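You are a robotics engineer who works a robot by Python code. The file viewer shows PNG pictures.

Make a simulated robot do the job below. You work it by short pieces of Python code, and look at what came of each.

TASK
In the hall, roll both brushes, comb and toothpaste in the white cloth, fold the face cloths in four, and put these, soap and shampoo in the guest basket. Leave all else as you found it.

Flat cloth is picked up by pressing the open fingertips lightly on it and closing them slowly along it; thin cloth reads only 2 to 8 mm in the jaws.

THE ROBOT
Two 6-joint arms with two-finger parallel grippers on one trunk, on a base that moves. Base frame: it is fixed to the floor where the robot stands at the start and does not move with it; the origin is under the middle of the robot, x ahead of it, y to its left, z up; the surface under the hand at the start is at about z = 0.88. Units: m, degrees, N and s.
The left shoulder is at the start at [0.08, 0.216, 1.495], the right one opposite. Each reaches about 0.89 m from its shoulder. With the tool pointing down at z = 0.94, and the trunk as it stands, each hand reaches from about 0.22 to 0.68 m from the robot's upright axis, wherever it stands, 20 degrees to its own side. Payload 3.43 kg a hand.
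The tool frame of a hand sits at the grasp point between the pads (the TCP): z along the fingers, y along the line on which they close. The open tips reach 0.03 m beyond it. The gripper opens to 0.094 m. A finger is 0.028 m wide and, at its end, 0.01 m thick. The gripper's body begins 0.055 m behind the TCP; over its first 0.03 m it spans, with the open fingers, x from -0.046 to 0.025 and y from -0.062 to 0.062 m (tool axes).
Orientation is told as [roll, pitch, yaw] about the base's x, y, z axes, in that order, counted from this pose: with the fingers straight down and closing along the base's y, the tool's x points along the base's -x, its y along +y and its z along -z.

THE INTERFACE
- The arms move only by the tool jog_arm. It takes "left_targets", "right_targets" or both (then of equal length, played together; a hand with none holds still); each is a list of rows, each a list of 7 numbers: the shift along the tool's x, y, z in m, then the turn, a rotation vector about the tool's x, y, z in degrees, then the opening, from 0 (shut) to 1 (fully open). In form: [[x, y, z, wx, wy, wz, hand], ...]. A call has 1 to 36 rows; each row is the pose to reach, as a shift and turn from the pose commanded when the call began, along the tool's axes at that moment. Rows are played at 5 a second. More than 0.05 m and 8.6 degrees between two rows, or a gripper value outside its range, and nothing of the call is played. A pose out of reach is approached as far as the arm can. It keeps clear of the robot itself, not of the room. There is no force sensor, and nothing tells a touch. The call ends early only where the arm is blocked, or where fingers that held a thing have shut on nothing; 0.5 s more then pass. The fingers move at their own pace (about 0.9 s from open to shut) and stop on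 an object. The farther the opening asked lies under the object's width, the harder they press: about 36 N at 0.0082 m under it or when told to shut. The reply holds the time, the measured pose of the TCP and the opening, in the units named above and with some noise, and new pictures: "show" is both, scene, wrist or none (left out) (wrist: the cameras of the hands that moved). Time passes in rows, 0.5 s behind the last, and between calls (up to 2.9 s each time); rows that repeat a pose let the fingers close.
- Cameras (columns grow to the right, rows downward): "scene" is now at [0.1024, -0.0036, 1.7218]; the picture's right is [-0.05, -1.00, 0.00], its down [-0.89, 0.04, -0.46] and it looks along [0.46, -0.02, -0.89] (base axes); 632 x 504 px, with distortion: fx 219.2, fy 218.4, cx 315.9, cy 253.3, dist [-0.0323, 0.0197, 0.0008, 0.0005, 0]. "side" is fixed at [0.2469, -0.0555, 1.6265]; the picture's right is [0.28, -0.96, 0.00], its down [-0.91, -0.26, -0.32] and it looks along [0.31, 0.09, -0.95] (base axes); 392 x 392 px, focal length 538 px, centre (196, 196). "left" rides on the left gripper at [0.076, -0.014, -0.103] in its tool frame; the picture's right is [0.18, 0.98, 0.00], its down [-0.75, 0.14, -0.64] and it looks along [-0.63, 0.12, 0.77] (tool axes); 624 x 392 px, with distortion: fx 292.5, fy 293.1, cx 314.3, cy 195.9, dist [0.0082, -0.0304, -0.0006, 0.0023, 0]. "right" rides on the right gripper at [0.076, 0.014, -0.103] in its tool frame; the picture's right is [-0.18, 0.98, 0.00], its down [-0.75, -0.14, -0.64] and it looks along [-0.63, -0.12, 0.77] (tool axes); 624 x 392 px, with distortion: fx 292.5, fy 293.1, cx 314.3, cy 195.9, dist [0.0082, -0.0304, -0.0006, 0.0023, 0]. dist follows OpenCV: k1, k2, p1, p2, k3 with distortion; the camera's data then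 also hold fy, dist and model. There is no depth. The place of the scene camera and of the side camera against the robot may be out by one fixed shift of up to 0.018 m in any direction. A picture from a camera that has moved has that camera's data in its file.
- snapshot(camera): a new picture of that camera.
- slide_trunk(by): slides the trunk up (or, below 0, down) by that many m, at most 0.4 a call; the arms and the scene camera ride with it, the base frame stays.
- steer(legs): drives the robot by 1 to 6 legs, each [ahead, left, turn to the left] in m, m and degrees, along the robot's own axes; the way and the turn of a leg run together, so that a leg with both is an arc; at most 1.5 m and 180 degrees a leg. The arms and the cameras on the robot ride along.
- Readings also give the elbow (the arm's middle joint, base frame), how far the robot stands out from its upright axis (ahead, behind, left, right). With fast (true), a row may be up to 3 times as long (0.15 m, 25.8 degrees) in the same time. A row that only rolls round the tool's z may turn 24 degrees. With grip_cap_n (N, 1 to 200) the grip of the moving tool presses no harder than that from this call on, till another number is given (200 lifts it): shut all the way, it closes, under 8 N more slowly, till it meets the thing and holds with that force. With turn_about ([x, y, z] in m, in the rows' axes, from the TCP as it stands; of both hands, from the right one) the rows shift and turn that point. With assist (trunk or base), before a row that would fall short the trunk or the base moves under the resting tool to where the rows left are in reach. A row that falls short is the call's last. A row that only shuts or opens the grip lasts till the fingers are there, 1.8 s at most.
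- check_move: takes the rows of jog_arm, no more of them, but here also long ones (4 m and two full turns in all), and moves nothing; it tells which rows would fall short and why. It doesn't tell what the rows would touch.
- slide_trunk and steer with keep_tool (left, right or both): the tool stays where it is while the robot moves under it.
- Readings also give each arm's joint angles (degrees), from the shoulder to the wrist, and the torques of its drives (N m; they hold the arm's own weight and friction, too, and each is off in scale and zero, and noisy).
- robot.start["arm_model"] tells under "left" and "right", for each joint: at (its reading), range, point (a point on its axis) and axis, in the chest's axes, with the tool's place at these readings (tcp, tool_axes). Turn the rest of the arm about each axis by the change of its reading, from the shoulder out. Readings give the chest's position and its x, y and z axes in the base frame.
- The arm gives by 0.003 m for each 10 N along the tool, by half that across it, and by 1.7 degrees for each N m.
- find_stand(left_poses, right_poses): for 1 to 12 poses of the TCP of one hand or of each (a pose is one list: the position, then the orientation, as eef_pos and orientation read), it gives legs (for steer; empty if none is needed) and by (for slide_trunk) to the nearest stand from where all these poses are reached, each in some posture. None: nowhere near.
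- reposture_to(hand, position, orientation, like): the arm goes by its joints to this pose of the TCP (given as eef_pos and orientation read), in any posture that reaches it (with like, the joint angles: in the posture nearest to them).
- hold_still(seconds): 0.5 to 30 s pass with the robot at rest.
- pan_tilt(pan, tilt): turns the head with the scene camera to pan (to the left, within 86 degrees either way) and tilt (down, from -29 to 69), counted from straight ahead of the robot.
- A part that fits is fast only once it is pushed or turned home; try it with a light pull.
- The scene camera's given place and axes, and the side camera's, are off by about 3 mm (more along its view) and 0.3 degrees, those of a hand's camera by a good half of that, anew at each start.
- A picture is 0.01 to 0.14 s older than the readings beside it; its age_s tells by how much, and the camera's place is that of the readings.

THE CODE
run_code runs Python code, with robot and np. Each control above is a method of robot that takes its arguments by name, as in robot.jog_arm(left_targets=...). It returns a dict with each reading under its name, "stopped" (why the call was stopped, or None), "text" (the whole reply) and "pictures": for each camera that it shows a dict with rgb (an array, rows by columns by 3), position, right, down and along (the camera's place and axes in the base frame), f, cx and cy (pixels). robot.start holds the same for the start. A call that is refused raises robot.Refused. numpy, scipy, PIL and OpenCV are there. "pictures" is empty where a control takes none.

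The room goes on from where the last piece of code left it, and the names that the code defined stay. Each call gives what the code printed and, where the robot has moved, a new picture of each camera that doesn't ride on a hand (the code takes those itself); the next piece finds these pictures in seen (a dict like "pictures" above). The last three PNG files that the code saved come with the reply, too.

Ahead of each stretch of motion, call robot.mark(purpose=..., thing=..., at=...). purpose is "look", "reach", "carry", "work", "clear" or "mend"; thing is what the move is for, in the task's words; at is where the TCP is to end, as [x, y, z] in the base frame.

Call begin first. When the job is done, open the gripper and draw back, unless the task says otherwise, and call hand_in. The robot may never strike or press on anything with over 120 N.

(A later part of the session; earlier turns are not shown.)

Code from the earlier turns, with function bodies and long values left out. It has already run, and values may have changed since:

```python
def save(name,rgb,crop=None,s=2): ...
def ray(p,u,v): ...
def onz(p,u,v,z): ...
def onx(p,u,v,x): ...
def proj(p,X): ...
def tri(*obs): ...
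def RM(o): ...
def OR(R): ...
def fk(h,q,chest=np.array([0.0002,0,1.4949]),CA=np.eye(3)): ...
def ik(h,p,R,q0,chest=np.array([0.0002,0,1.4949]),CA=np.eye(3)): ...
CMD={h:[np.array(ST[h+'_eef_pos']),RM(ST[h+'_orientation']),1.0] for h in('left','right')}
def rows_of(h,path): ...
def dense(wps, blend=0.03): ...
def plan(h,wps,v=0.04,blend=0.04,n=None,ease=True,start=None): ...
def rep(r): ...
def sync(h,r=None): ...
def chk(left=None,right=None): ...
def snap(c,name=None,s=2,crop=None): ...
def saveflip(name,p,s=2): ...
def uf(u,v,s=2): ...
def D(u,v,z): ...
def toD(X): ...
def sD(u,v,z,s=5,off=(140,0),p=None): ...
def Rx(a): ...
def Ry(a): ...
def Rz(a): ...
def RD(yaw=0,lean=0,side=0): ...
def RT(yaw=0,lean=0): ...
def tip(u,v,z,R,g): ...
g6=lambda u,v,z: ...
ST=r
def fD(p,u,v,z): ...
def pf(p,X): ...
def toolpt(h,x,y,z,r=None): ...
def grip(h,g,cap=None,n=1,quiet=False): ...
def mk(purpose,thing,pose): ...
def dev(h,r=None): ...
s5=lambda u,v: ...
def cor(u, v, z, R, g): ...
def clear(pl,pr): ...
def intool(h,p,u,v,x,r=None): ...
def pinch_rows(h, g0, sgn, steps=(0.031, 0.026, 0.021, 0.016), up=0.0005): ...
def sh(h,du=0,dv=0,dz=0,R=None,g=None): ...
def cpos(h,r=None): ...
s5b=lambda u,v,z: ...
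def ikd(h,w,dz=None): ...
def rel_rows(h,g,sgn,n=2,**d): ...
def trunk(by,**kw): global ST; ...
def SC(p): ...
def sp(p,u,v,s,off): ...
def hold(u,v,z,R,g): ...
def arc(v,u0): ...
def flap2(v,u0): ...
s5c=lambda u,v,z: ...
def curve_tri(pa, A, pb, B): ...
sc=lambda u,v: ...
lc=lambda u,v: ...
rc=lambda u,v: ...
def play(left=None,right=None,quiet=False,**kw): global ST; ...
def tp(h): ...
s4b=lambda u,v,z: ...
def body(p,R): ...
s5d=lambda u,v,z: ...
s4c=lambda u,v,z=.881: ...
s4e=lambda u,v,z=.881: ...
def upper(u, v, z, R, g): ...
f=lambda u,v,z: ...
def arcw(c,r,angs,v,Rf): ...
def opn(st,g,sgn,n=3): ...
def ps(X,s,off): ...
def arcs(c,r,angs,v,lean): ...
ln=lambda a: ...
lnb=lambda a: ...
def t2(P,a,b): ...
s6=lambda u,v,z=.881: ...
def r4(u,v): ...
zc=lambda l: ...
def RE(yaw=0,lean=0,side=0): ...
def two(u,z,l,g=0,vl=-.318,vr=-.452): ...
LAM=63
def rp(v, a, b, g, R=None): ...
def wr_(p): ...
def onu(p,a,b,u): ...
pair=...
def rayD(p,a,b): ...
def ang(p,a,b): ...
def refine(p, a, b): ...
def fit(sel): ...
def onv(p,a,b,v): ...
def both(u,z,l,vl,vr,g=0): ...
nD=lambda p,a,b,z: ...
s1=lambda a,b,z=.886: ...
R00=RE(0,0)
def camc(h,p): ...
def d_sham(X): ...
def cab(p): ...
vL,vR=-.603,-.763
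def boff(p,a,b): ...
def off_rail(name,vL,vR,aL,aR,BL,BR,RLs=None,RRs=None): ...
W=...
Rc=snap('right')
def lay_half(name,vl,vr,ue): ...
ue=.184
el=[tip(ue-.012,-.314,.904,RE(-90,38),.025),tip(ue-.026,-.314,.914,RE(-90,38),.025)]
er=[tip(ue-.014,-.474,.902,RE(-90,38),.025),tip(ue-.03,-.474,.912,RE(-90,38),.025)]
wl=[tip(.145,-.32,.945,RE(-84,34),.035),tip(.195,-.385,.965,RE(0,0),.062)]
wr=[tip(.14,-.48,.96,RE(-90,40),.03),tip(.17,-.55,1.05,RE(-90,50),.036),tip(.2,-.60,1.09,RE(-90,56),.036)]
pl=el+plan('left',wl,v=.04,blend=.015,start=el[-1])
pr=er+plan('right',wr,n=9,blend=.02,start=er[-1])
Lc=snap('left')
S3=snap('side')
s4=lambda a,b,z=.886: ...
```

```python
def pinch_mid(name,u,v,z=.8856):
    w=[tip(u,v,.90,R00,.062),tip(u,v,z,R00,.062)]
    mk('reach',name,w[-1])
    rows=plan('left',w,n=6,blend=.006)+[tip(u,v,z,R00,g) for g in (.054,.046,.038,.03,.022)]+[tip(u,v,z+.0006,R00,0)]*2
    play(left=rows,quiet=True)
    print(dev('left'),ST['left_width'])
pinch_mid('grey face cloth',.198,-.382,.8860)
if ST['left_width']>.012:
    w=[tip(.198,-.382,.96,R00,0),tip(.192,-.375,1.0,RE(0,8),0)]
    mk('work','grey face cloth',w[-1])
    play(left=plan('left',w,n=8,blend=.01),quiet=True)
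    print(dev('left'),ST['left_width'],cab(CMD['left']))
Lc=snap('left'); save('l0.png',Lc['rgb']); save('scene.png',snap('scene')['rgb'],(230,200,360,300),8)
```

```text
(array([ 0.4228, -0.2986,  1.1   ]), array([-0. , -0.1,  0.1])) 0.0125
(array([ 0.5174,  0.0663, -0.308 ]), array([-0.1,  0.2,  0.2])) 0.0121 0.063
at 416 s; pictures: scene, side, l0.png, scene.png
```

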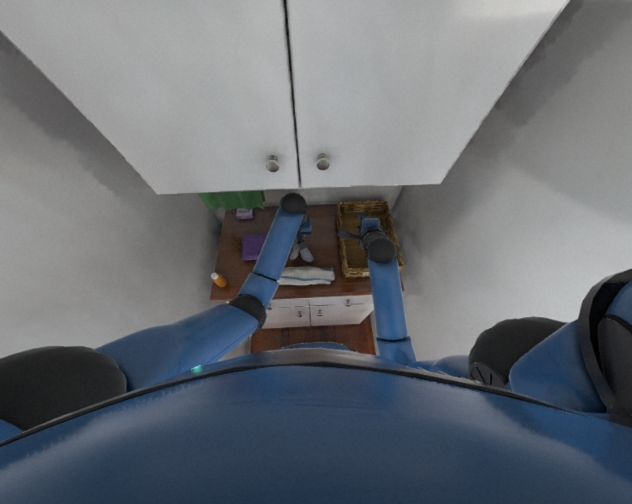

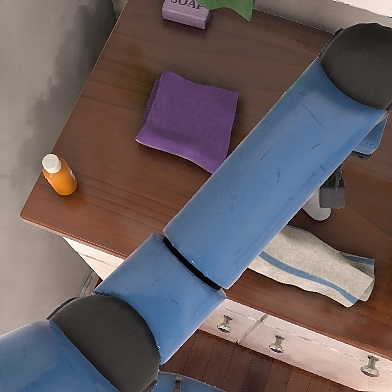

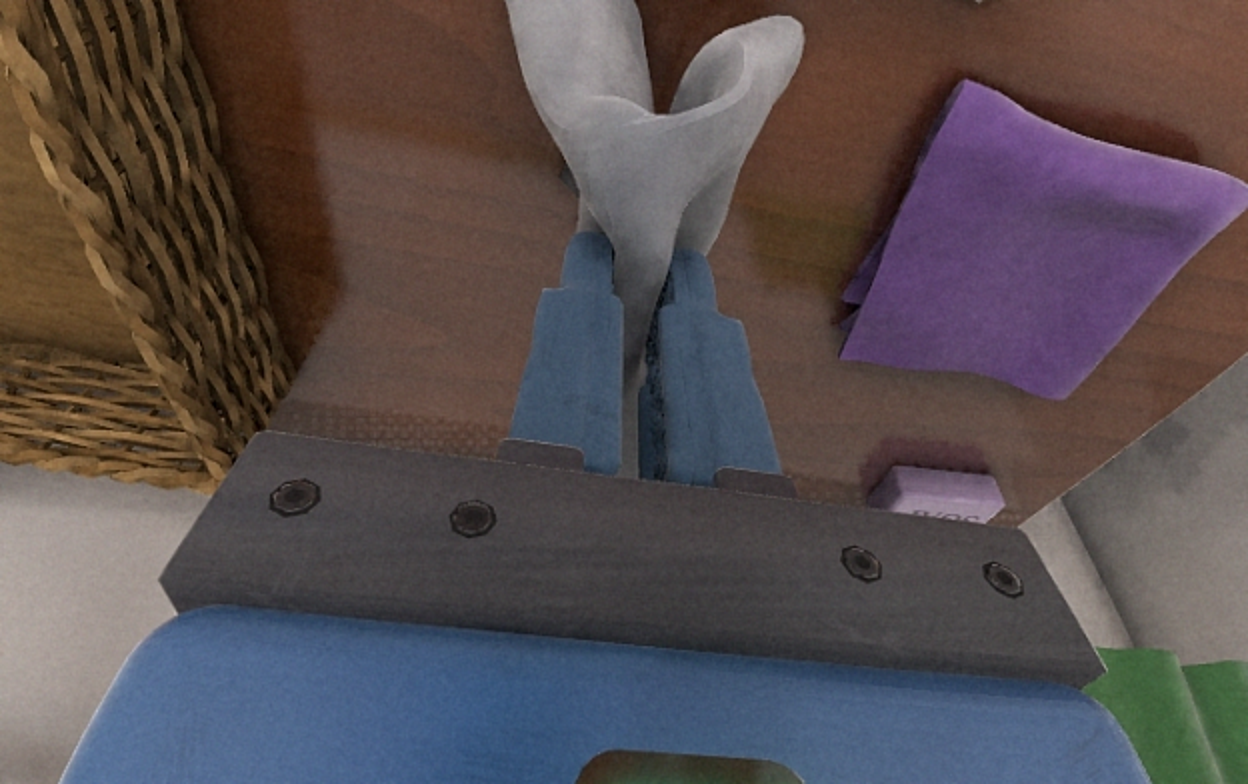

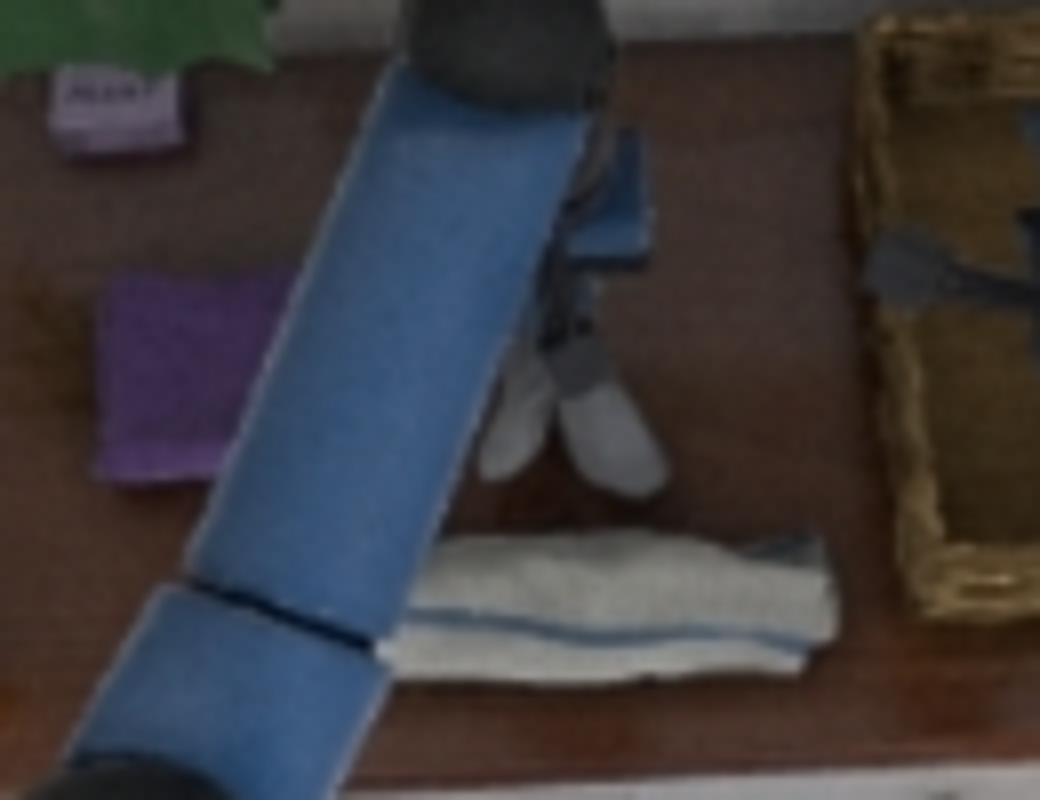

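```python
v2=-.160
w1=[tip(.185,-.27,1.03,RE(-45,28),0),tip(.135,v2,1.02,RE(-90,46,0),0)]
p1=plan('left',w1,v=.042,blend=.03)
w2=[tip(.118,v2,.985,RE(-90,46),0),tip(.095,v2,.957,RE(-90,45),0),tip(.06,v2,.925,RE(-90,44),0),tip(.032,v2,.906,RE(-90,42),0)]
p2=plan('left',w2,n=10,blend=.012,start=p1[-1])
chk(p1+p2); print(min(cab(p) for p in p1+p2),min(d_sham(camc('left',p)) for p in p1+p2),wr_(p2[-1]))
mk('work','grey face cloth',p2[-1])
play(left=p1+p2[:3],quiet=True)
print(dev('left'),ST['left_width'],tp('left'))
Lc=snap('left'); saveflip('l0.png',Lc); save('scene.png',snap('scene')['rgb'],(200,200,330,310),8)
```

```text
25 rows; every row is in reach
0.063 0.10007262549048318 [-0.1252 -0.16    1.0806]
(array([ 1.1565, -0.4364,  0.4481]), array([ 0.2, -0. ,  0.1])) 0.0121 [ 0.1153 -0.16    0.9818]
at 421 s; pictures: scene, side, l0.png, scene.png
```

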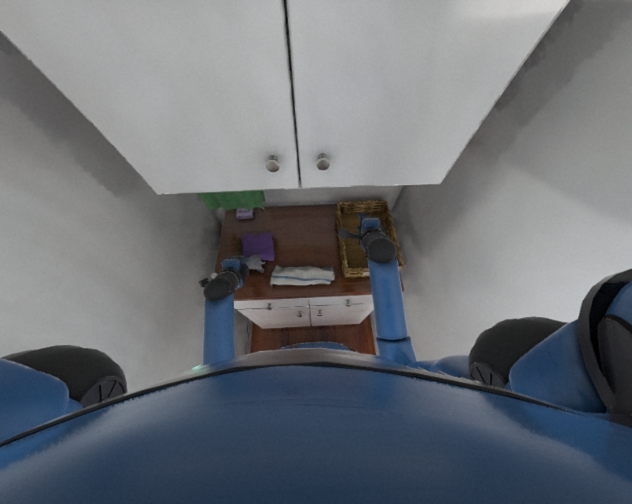

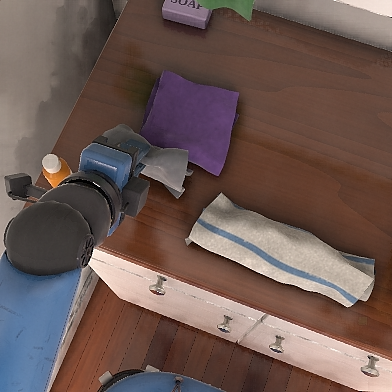

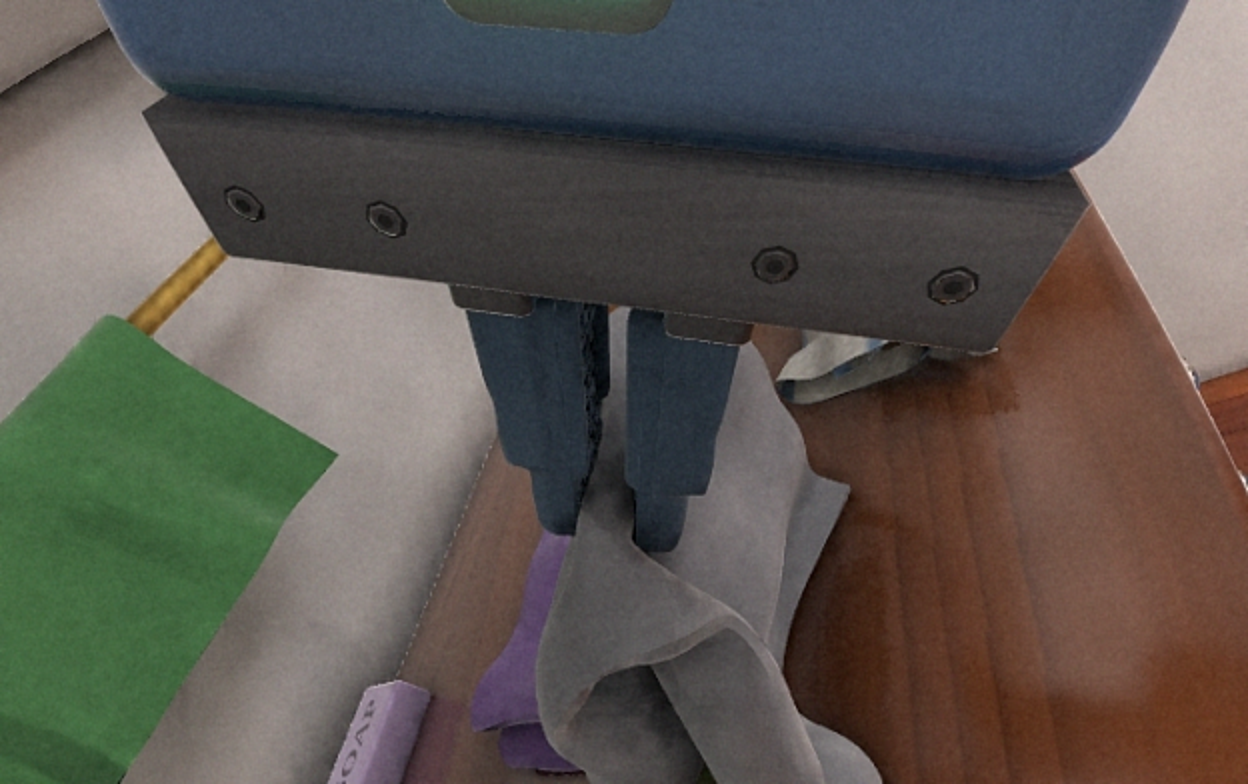

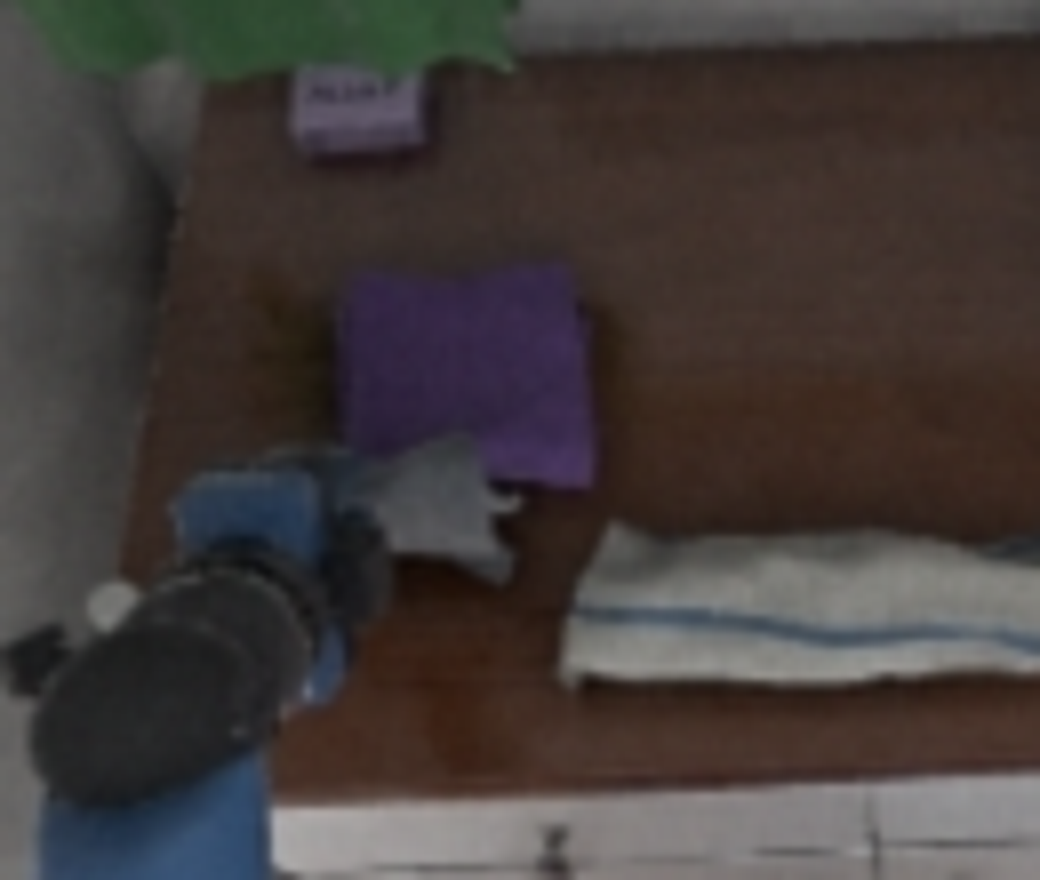

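```python
w2=[tip(.09,v2-.002,.96,RE(-90,46),0),tip(.056,v2-.004,.928,RE(-90,45),0),tip(.028,v2-.004,.907,RE(-90,42),0)]
p2=plan('left',w2,n=8,blend=.012)
play(left=p2,quiet=True)
print(dev('left'),ST['left_width'],tp('left'))
Lc=snap('left'); saveflip('l0.png',Lc); S3=snap('side'); save('side.png',S3['rgb'],(20,60,280,320),4)
```

```text
(array([ 0.9028, -0.0999,  0.4057]), array([0.3, 0.2, 0.1])) 0.0121 [ 0.028 -0.164  0.907]
at 423 s; pictures: scene, side, l0.png, side.png
```

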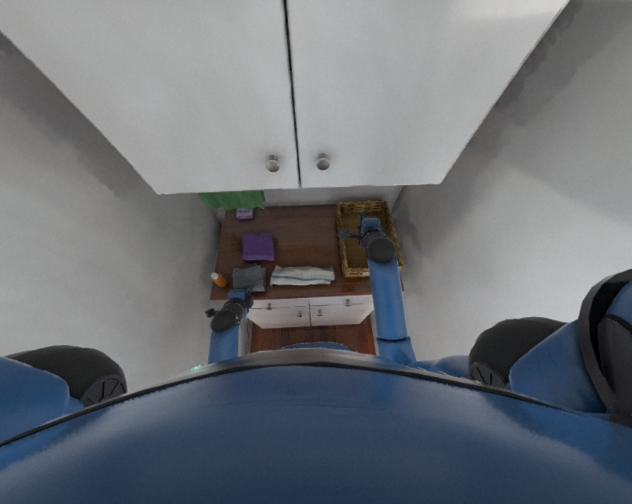

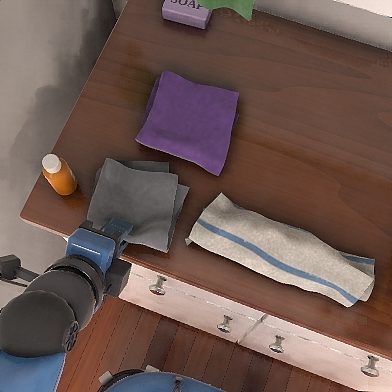

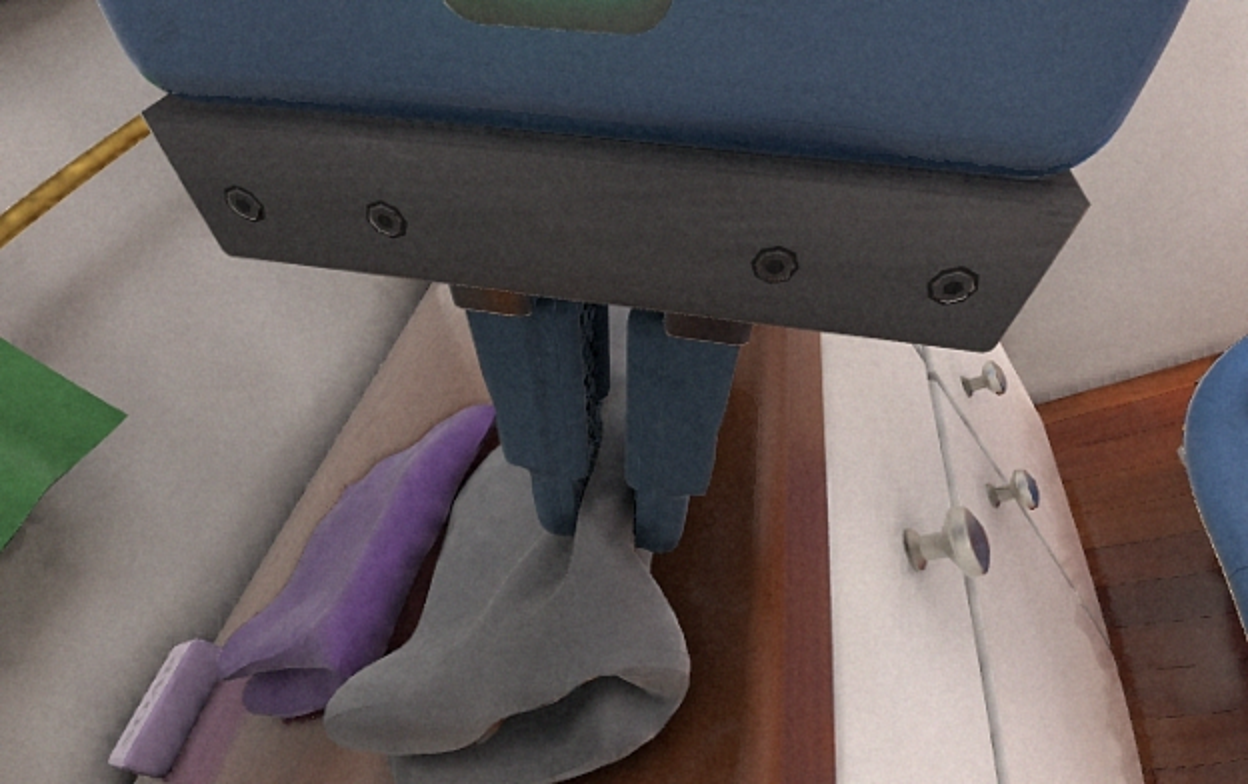

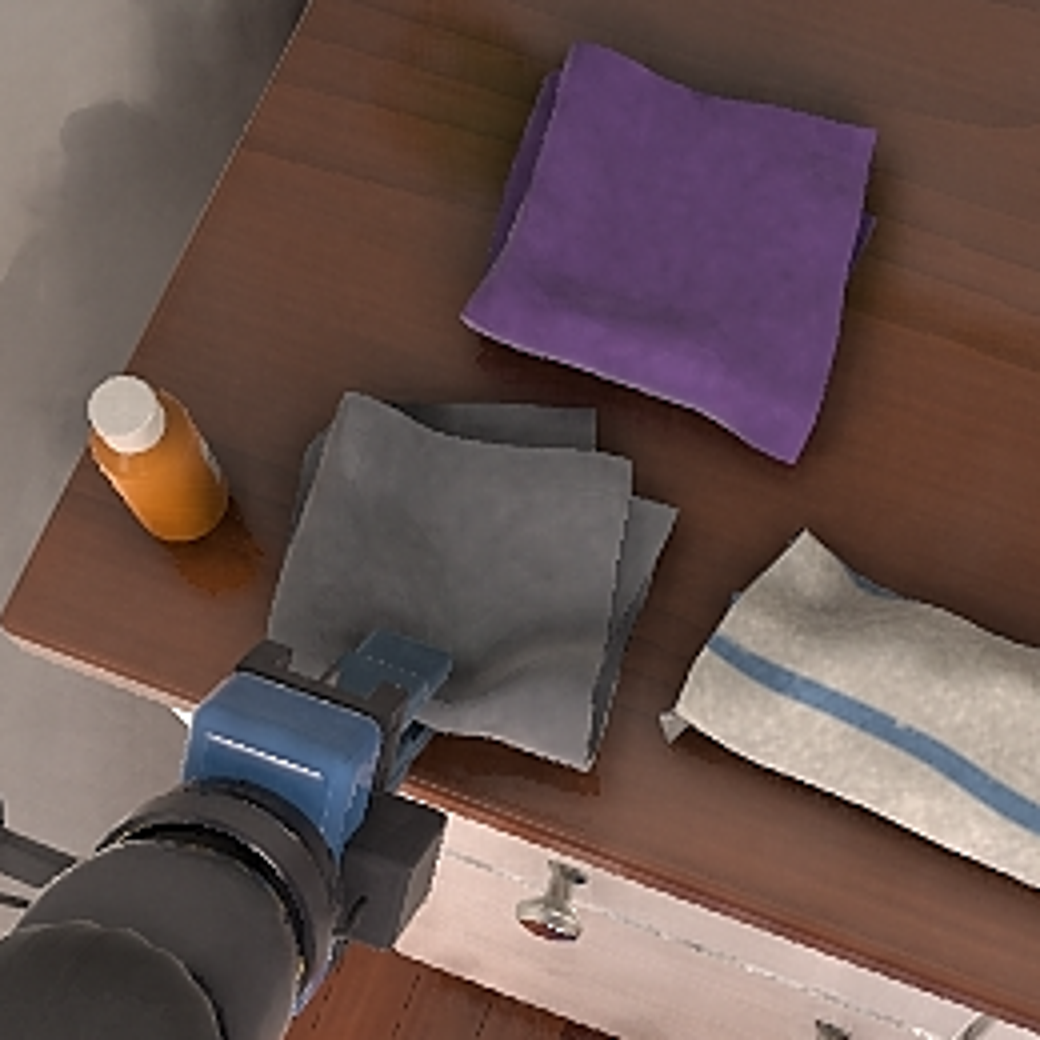

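```python
mk('clear','grey face cloth',sh('left',du=-.03,dz=.03))
grip('left',.03,n=1,quiet=True)
RGt=RE(-90,LAM,10)
vL,vR=-.049,-.209
e=[tip(.017,-.164,.909,RE(-90,42),.032),tip(.003,-.164,.916,RE(-90,42),.032)]
wl=[tip(-.008,-.164,.95,RE(-90,42,2),.034),tip(.09,-.13,1.07,RE(-90,50,7),.036),rp(vL,-.085,0,.036,RGt),rp(vL,-.04,-.002,.036,RGt)]
pl=e+plan('left',wl,v=.042,blend=.03,start=e[-1])
pr=[tuple(CMD['right'])]*3+plan('right',[rp(vR-.03,-.10,-.002,.036,RGt),rp(vR,-.04,-.004,.036,RGt)],n=len(pl)-3,blend=.03)
print(len(pl),len(pr),clear(pl,pr).min(),min(cab(p) for p in pl+pr),min(d_sham(camc('left',p)) for p in pl),max(camc('left',p)[1] for p in pl),min(wr_(p)[0] for p in pl))
chk(pl+[rp(vL,.02,-.002,.036,RGt)],pr+[rp(vR,.014,-.004,.036,RGt)])
print(ikd('right',rp(vR,.02,0,.036,RGt)))
```

```text
14 14 0.058 0.075 0.14412920887587347 0.010050617777333593 -0.1601734911347758
15 rows; every row is in reach
(np.True_, array([-39.1,  39.7,   0. ,  51.3, -42.3, -38.6, 143.8]), array([-0.08, -0.45,  1.25]))
at 424 s; pictures: scene, side
```

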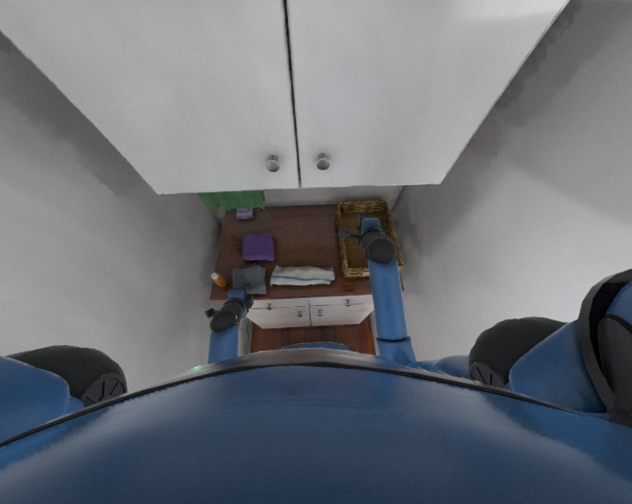

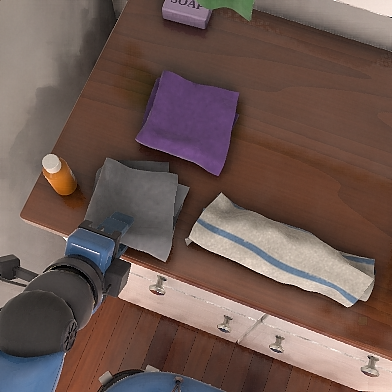

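```python
mk('reach','green face cloth',pl[-1])
play(left=pl[:11],right=pr[:11],quiet=True)
La=snap('left'); Ra=snap('right')
play(left=pl[11:],right=pr[11:],quiet=True)
print(dev('left'),dev('right'))
Lb=snap('left'); Rb=snap('right'); pair('a.png',La,Ra); saveflip('l0.png',Lb); saveflip('r0.png',Rb); S3=snap('side')
```

```text
(array([ 1.8663,  0.0502, -0.6904]), array([ 0.3,  0.2, -0. ])) (array([ 1.0097, -0.5341,  2.1916]), array([ 0.1, -0.1, -0. ]))
at 429 s; pictures: scene, side, a.png, l0.png, r0.png
```

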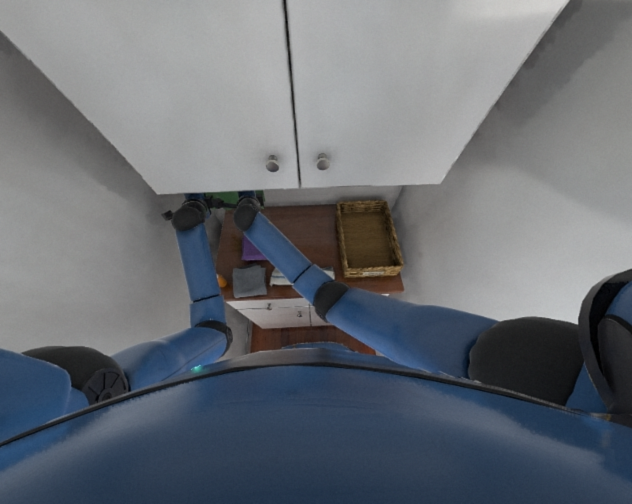

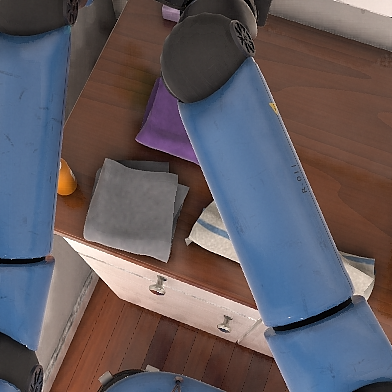

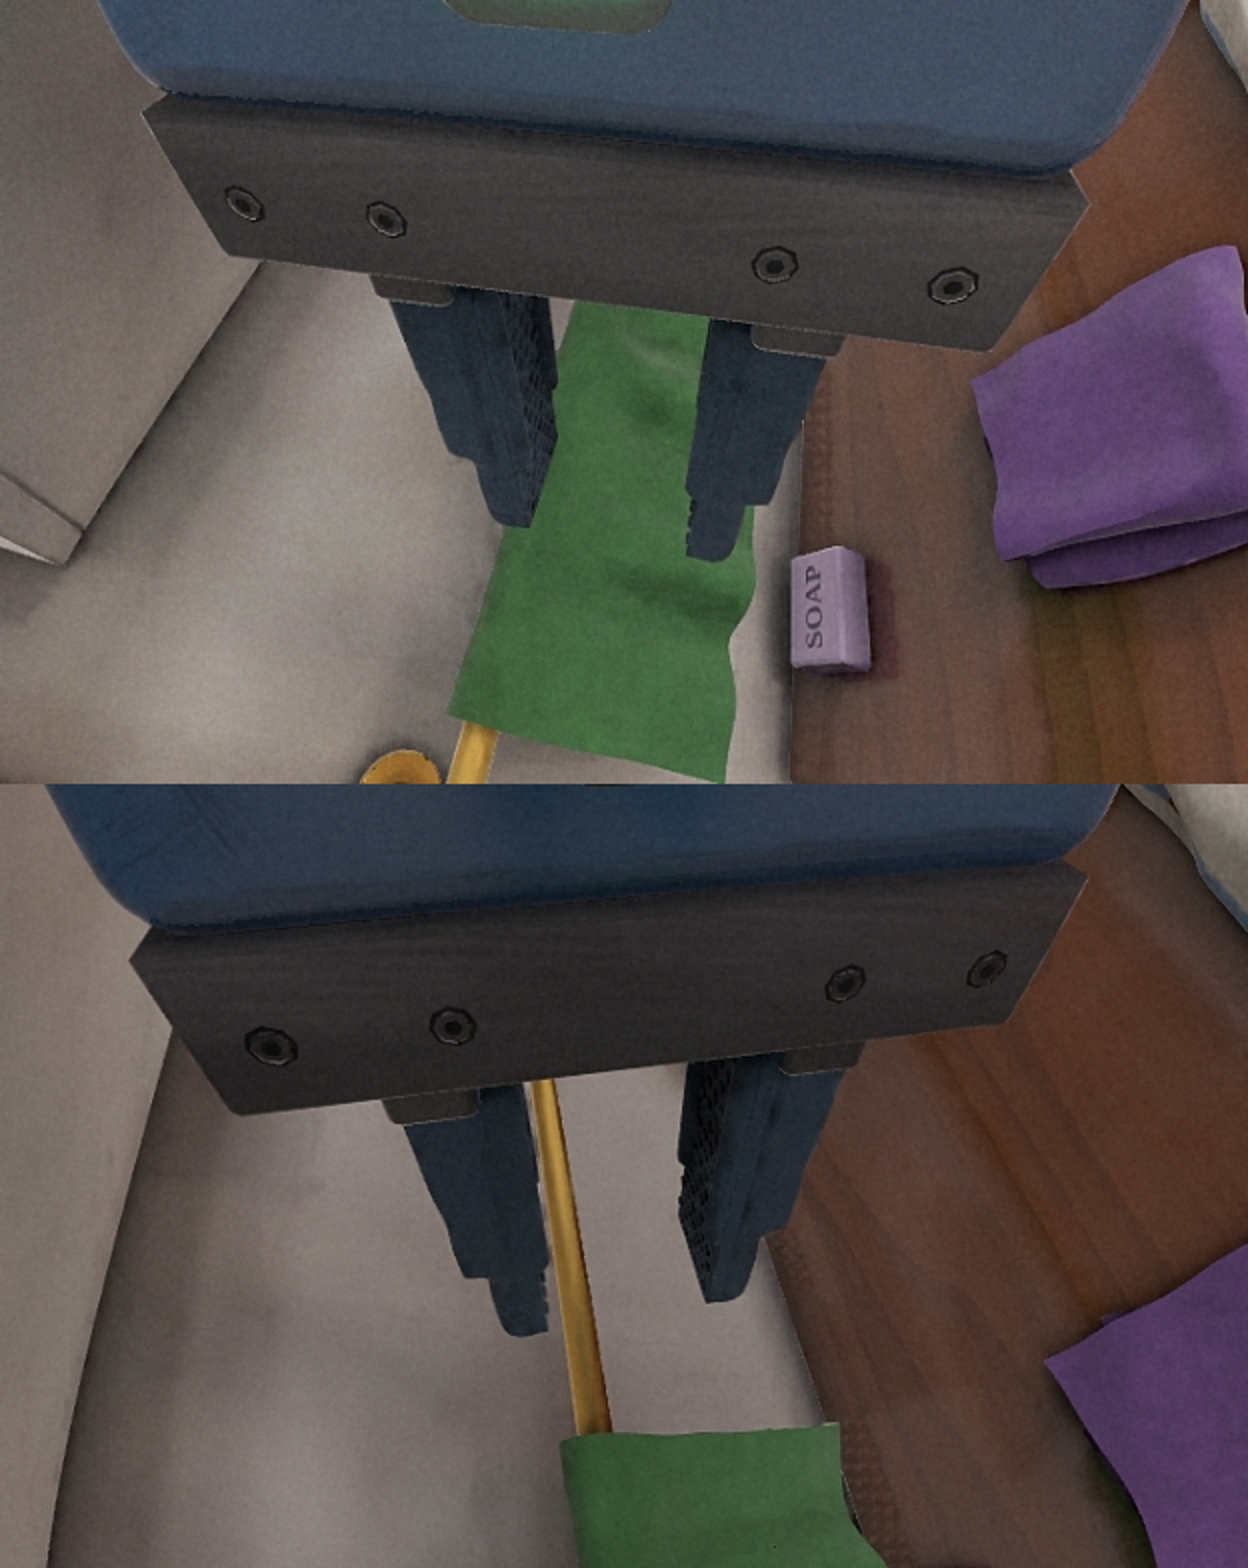

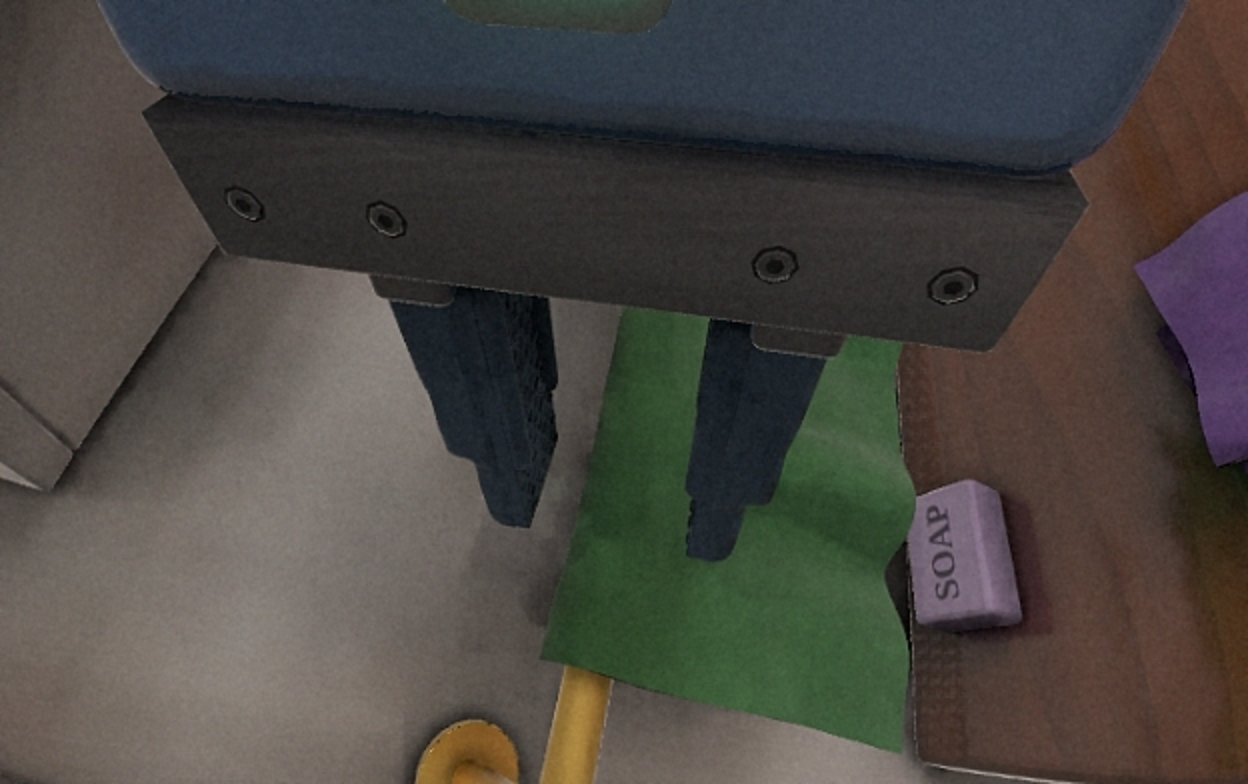

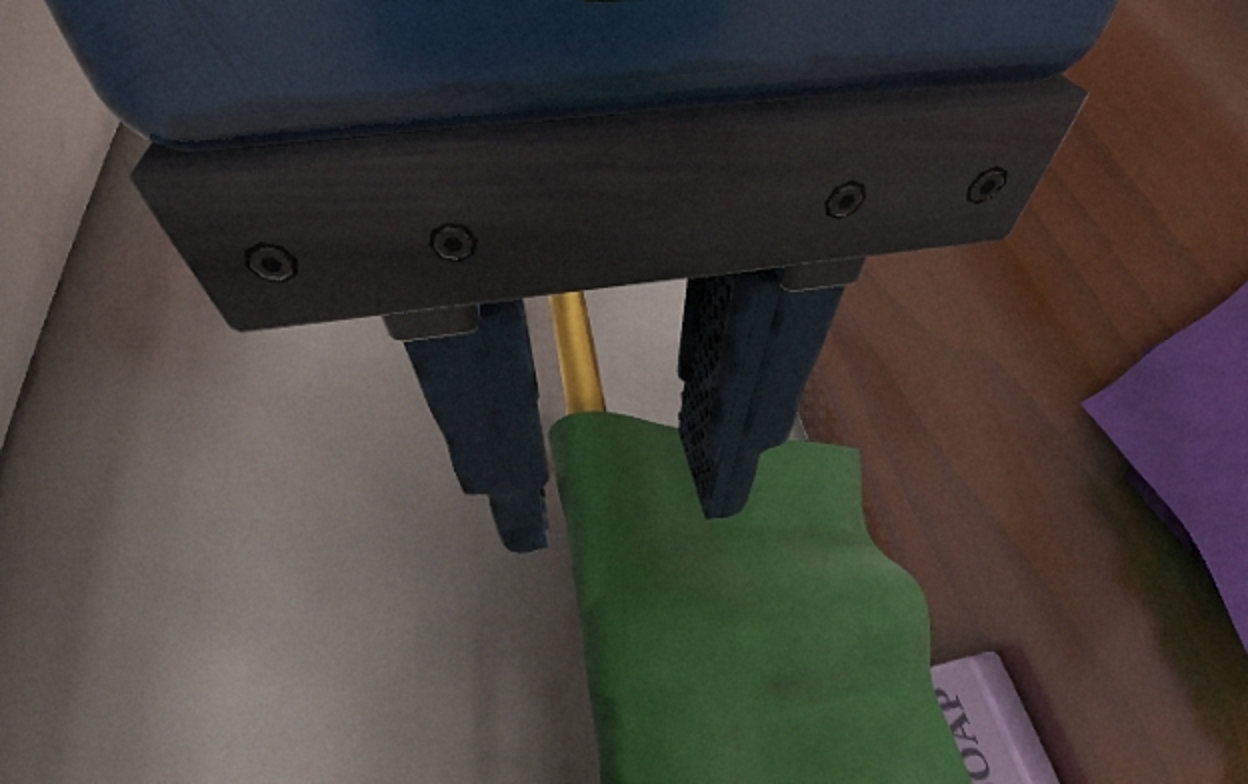

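```python
print(boff(Lb,(562,680),(611,688)),boff(Lb,(541,772),(596,780)),boff(Rb,(567,400),(604,397)),boff(Rb,(553,305),(586,302)))
print(onu(Lb,*uf(585,668),.346),onu(Rb,*uf(585,412),.347))
X,e=tri((La,*uf(723,782)),(Lb,*uf(900,752))); print('front L',toD(X),e,onu(Lb,*uf(900,752),.345))
X,e=tri((Ra,*uf(839,1423-784)),(Rb,*uf(858,449))); print('front R',toD(X),e)
for n,a,b in [('soap near-left-bottom',(869,671),(1020,625)),('soap near-right-top',(838,547),(972,481)),('soap near-left-top',(840,662),(975,619))]:
    X,e=tri((La,*uf(*a)),(Lb,*uf(*b))); print(n,toD(X).round(4),e)
print([fD(La,a,b,z).round(4) for a,b,z in [(792,666,.903),(792,557,.903),(838,547,.903),(840,662,.903),(869,671,.882),(864,556,.882)]])
```

```text
(-0.0, np.float64(0.0032)) (0.0001, np.float64(-0.0052)) (0.0, np.float64(0.0101)) (-0.0005, np.float64(0.0133))
[ 0.346 -0.008  1.129] [ 0.347 -0.248  1.13 ]
front L [ 0.3466 -0.0052  1.0169] [0.0002, 0.0002] [ 0.345 -0.005  1.019]
front R [ 0.3363 -0.2359  1.0111] [0.0002, 0.0002]
soap near-left-bottom [ 0.3937 -0.0772  0.8758] [0.0003, 0.0003]
soap near-right-top [ 0.3906 -0.147   0.9052] [0.0004, 0.0004]
soap near-left-top [ 0.4247 -0.0842  0.868 ] [0.0004, 0.0004]
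[array([ 0.4329, -0.0748,  0.903 ]), array([ 0.4368, -0.1483,  0.903 ]), array([ 0.393 , -0.1485,  0.903 ]), array([ 0.3915, -0.077 ,  0.903 ]), array([ 0.3883, -0.0762,  0.882 ]), array([ 0.3902, -0.1481,  0.882 ])]
at 429 s; pictures: none, as the robot has not moved
```

```python
off_rail('green face cloth',vL,vR,.019,.017,-.0002,-.0024,RGt,RGt)
Lc=snap('left'); Rc=snap('right'); saveflip('l0.png',Lc); saveflip('r0.png',Rc)
```

```text
(array([ 1.6702,  0.8406, -0.7088]), array([ 0.1, -0.1, -0. ])) (array([0.7843, 0.2136, 2.8435]), array([ 0.1, -0.1, -0. ])) 0.0222 0.0218
(array([ 1.1148, -0.0097, -0.6384]), array([ 0.2,  0.2, -0. ])) (array([ 0.0124, -0.1179,  2.1219]), array([-0. , -0. ,  0.1])) 0.0097 0.0121
at 436 s; pictures: scene, side, l0.png, r0.png
```

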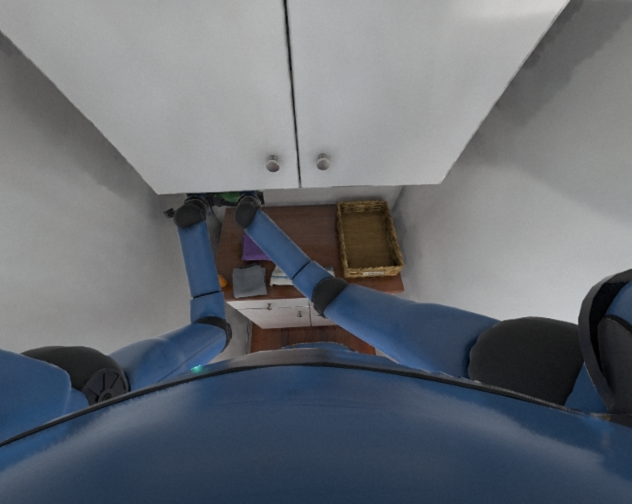

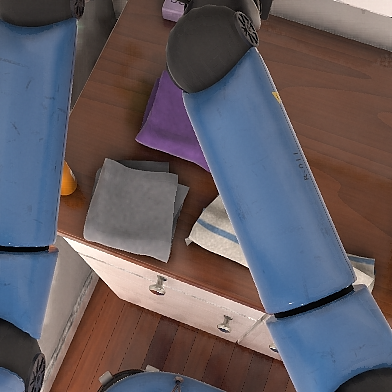

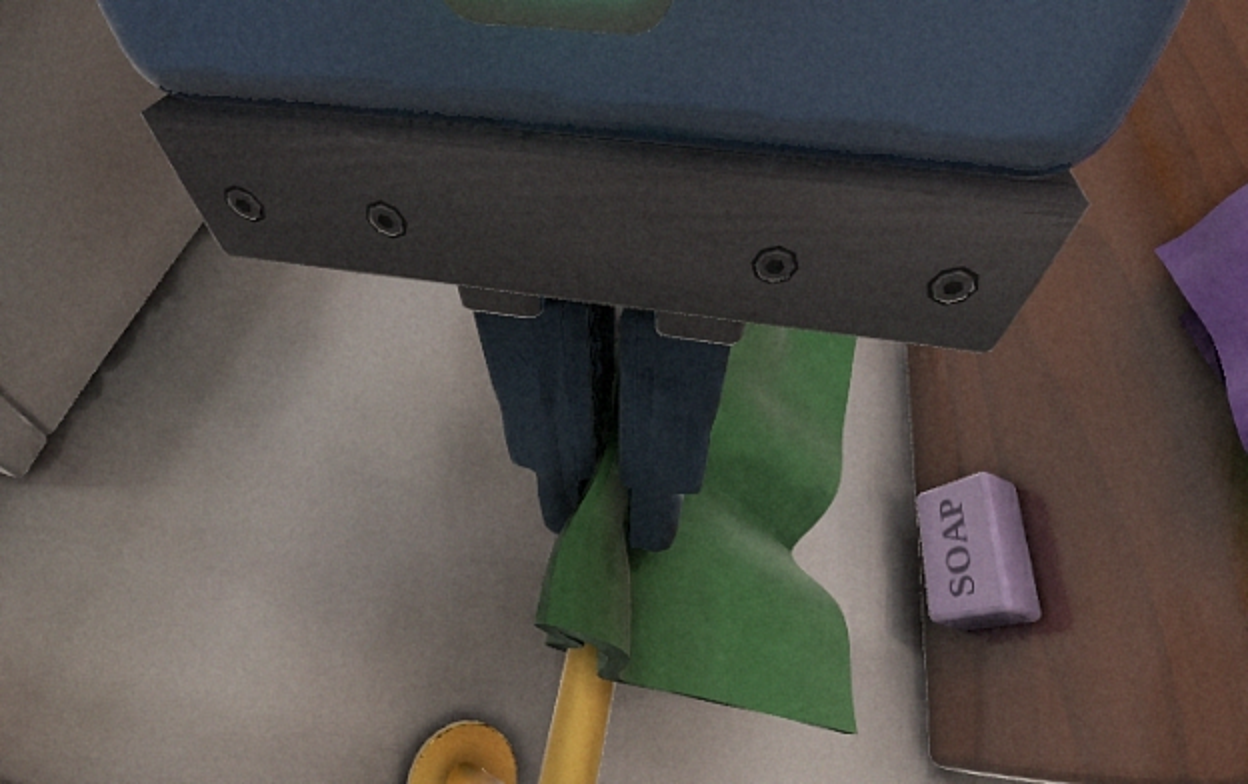

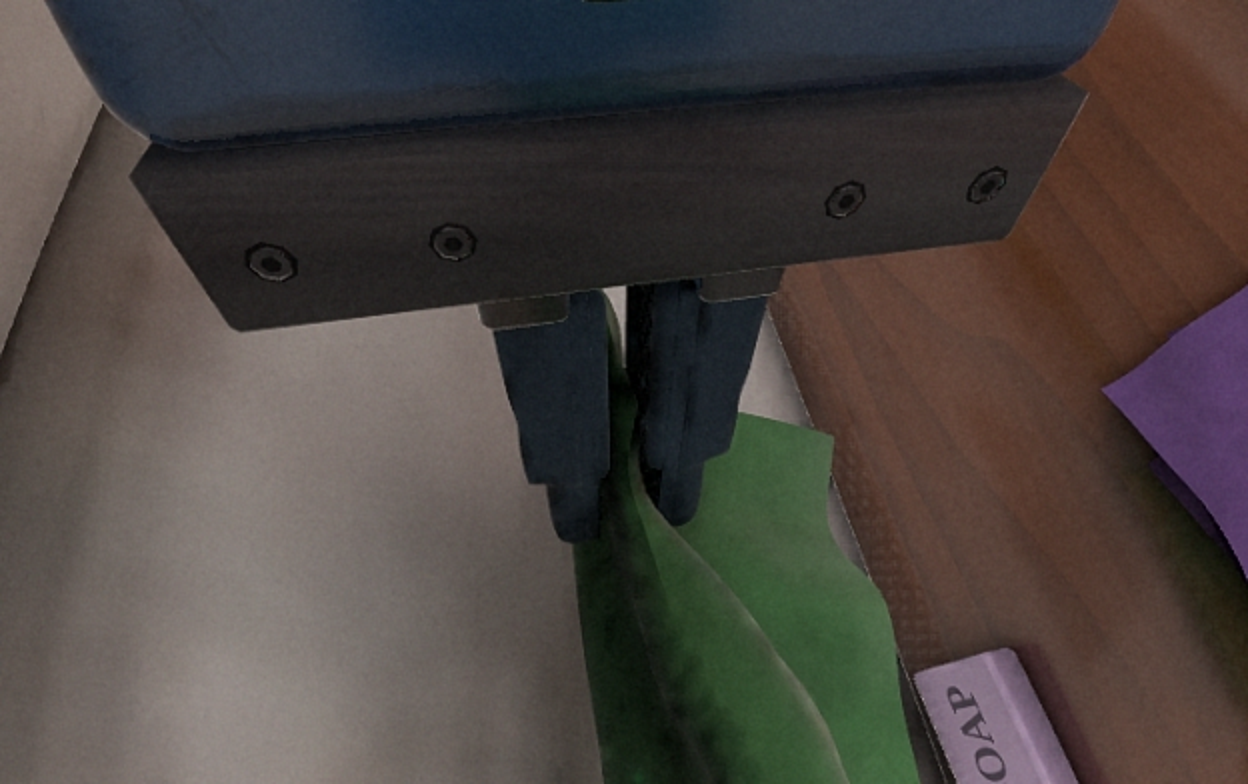

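```python
def both(u,z,l,vl,vr,g=0,s=0): return tip(u,vl,z,RE(-90,l,s),g),tip(u,vr,z-.002,RE(-90,l,s),g)
W=[both(.29,1.14,62,vL,vR,s=10),both(.24,1.128,58,vL-.01,vR-.01,s=10),both(.24,1.09,52,-.24,-.40,s=8),both(.255,1.05,47,-.305,-.465,s=7),both(.28,1.005,42,-.309,-.469,s=6)]
pl=plan('left',[w[0] for w in W],n=16,blend=.03); pr=plan('right',[w[1] for w in W],n=16,blend=.03)
print(len(pl),len(pr),min(cab(p) for p in pl+pr)); chk(pl,pr)
mk('carry','green face cloth',pl[-1])
play(left=pl,right=pr,quiet=True,grip_cap_n=15)
print(dev('left'),dev('right'),ST['left_width'],ST['right_width'])
Lc=snap('left'); Rc=snap('right'); saveflip('l0.png',Lc); saveflip('r0.png',Rc)
```

```text
16 16 0.076
16 rows; every row is in reach
(array([ 0.7009,  0.007 , -0.0722]), array([0.1, 0.2, 0.2])) (array([ 0.0033, -0.096 ,  2.5278]), array([ 0.1, -0.1, -0.1])) 0.009 0.0086
at 440 s; pictures: scene, side, l0.png, r0.png
```

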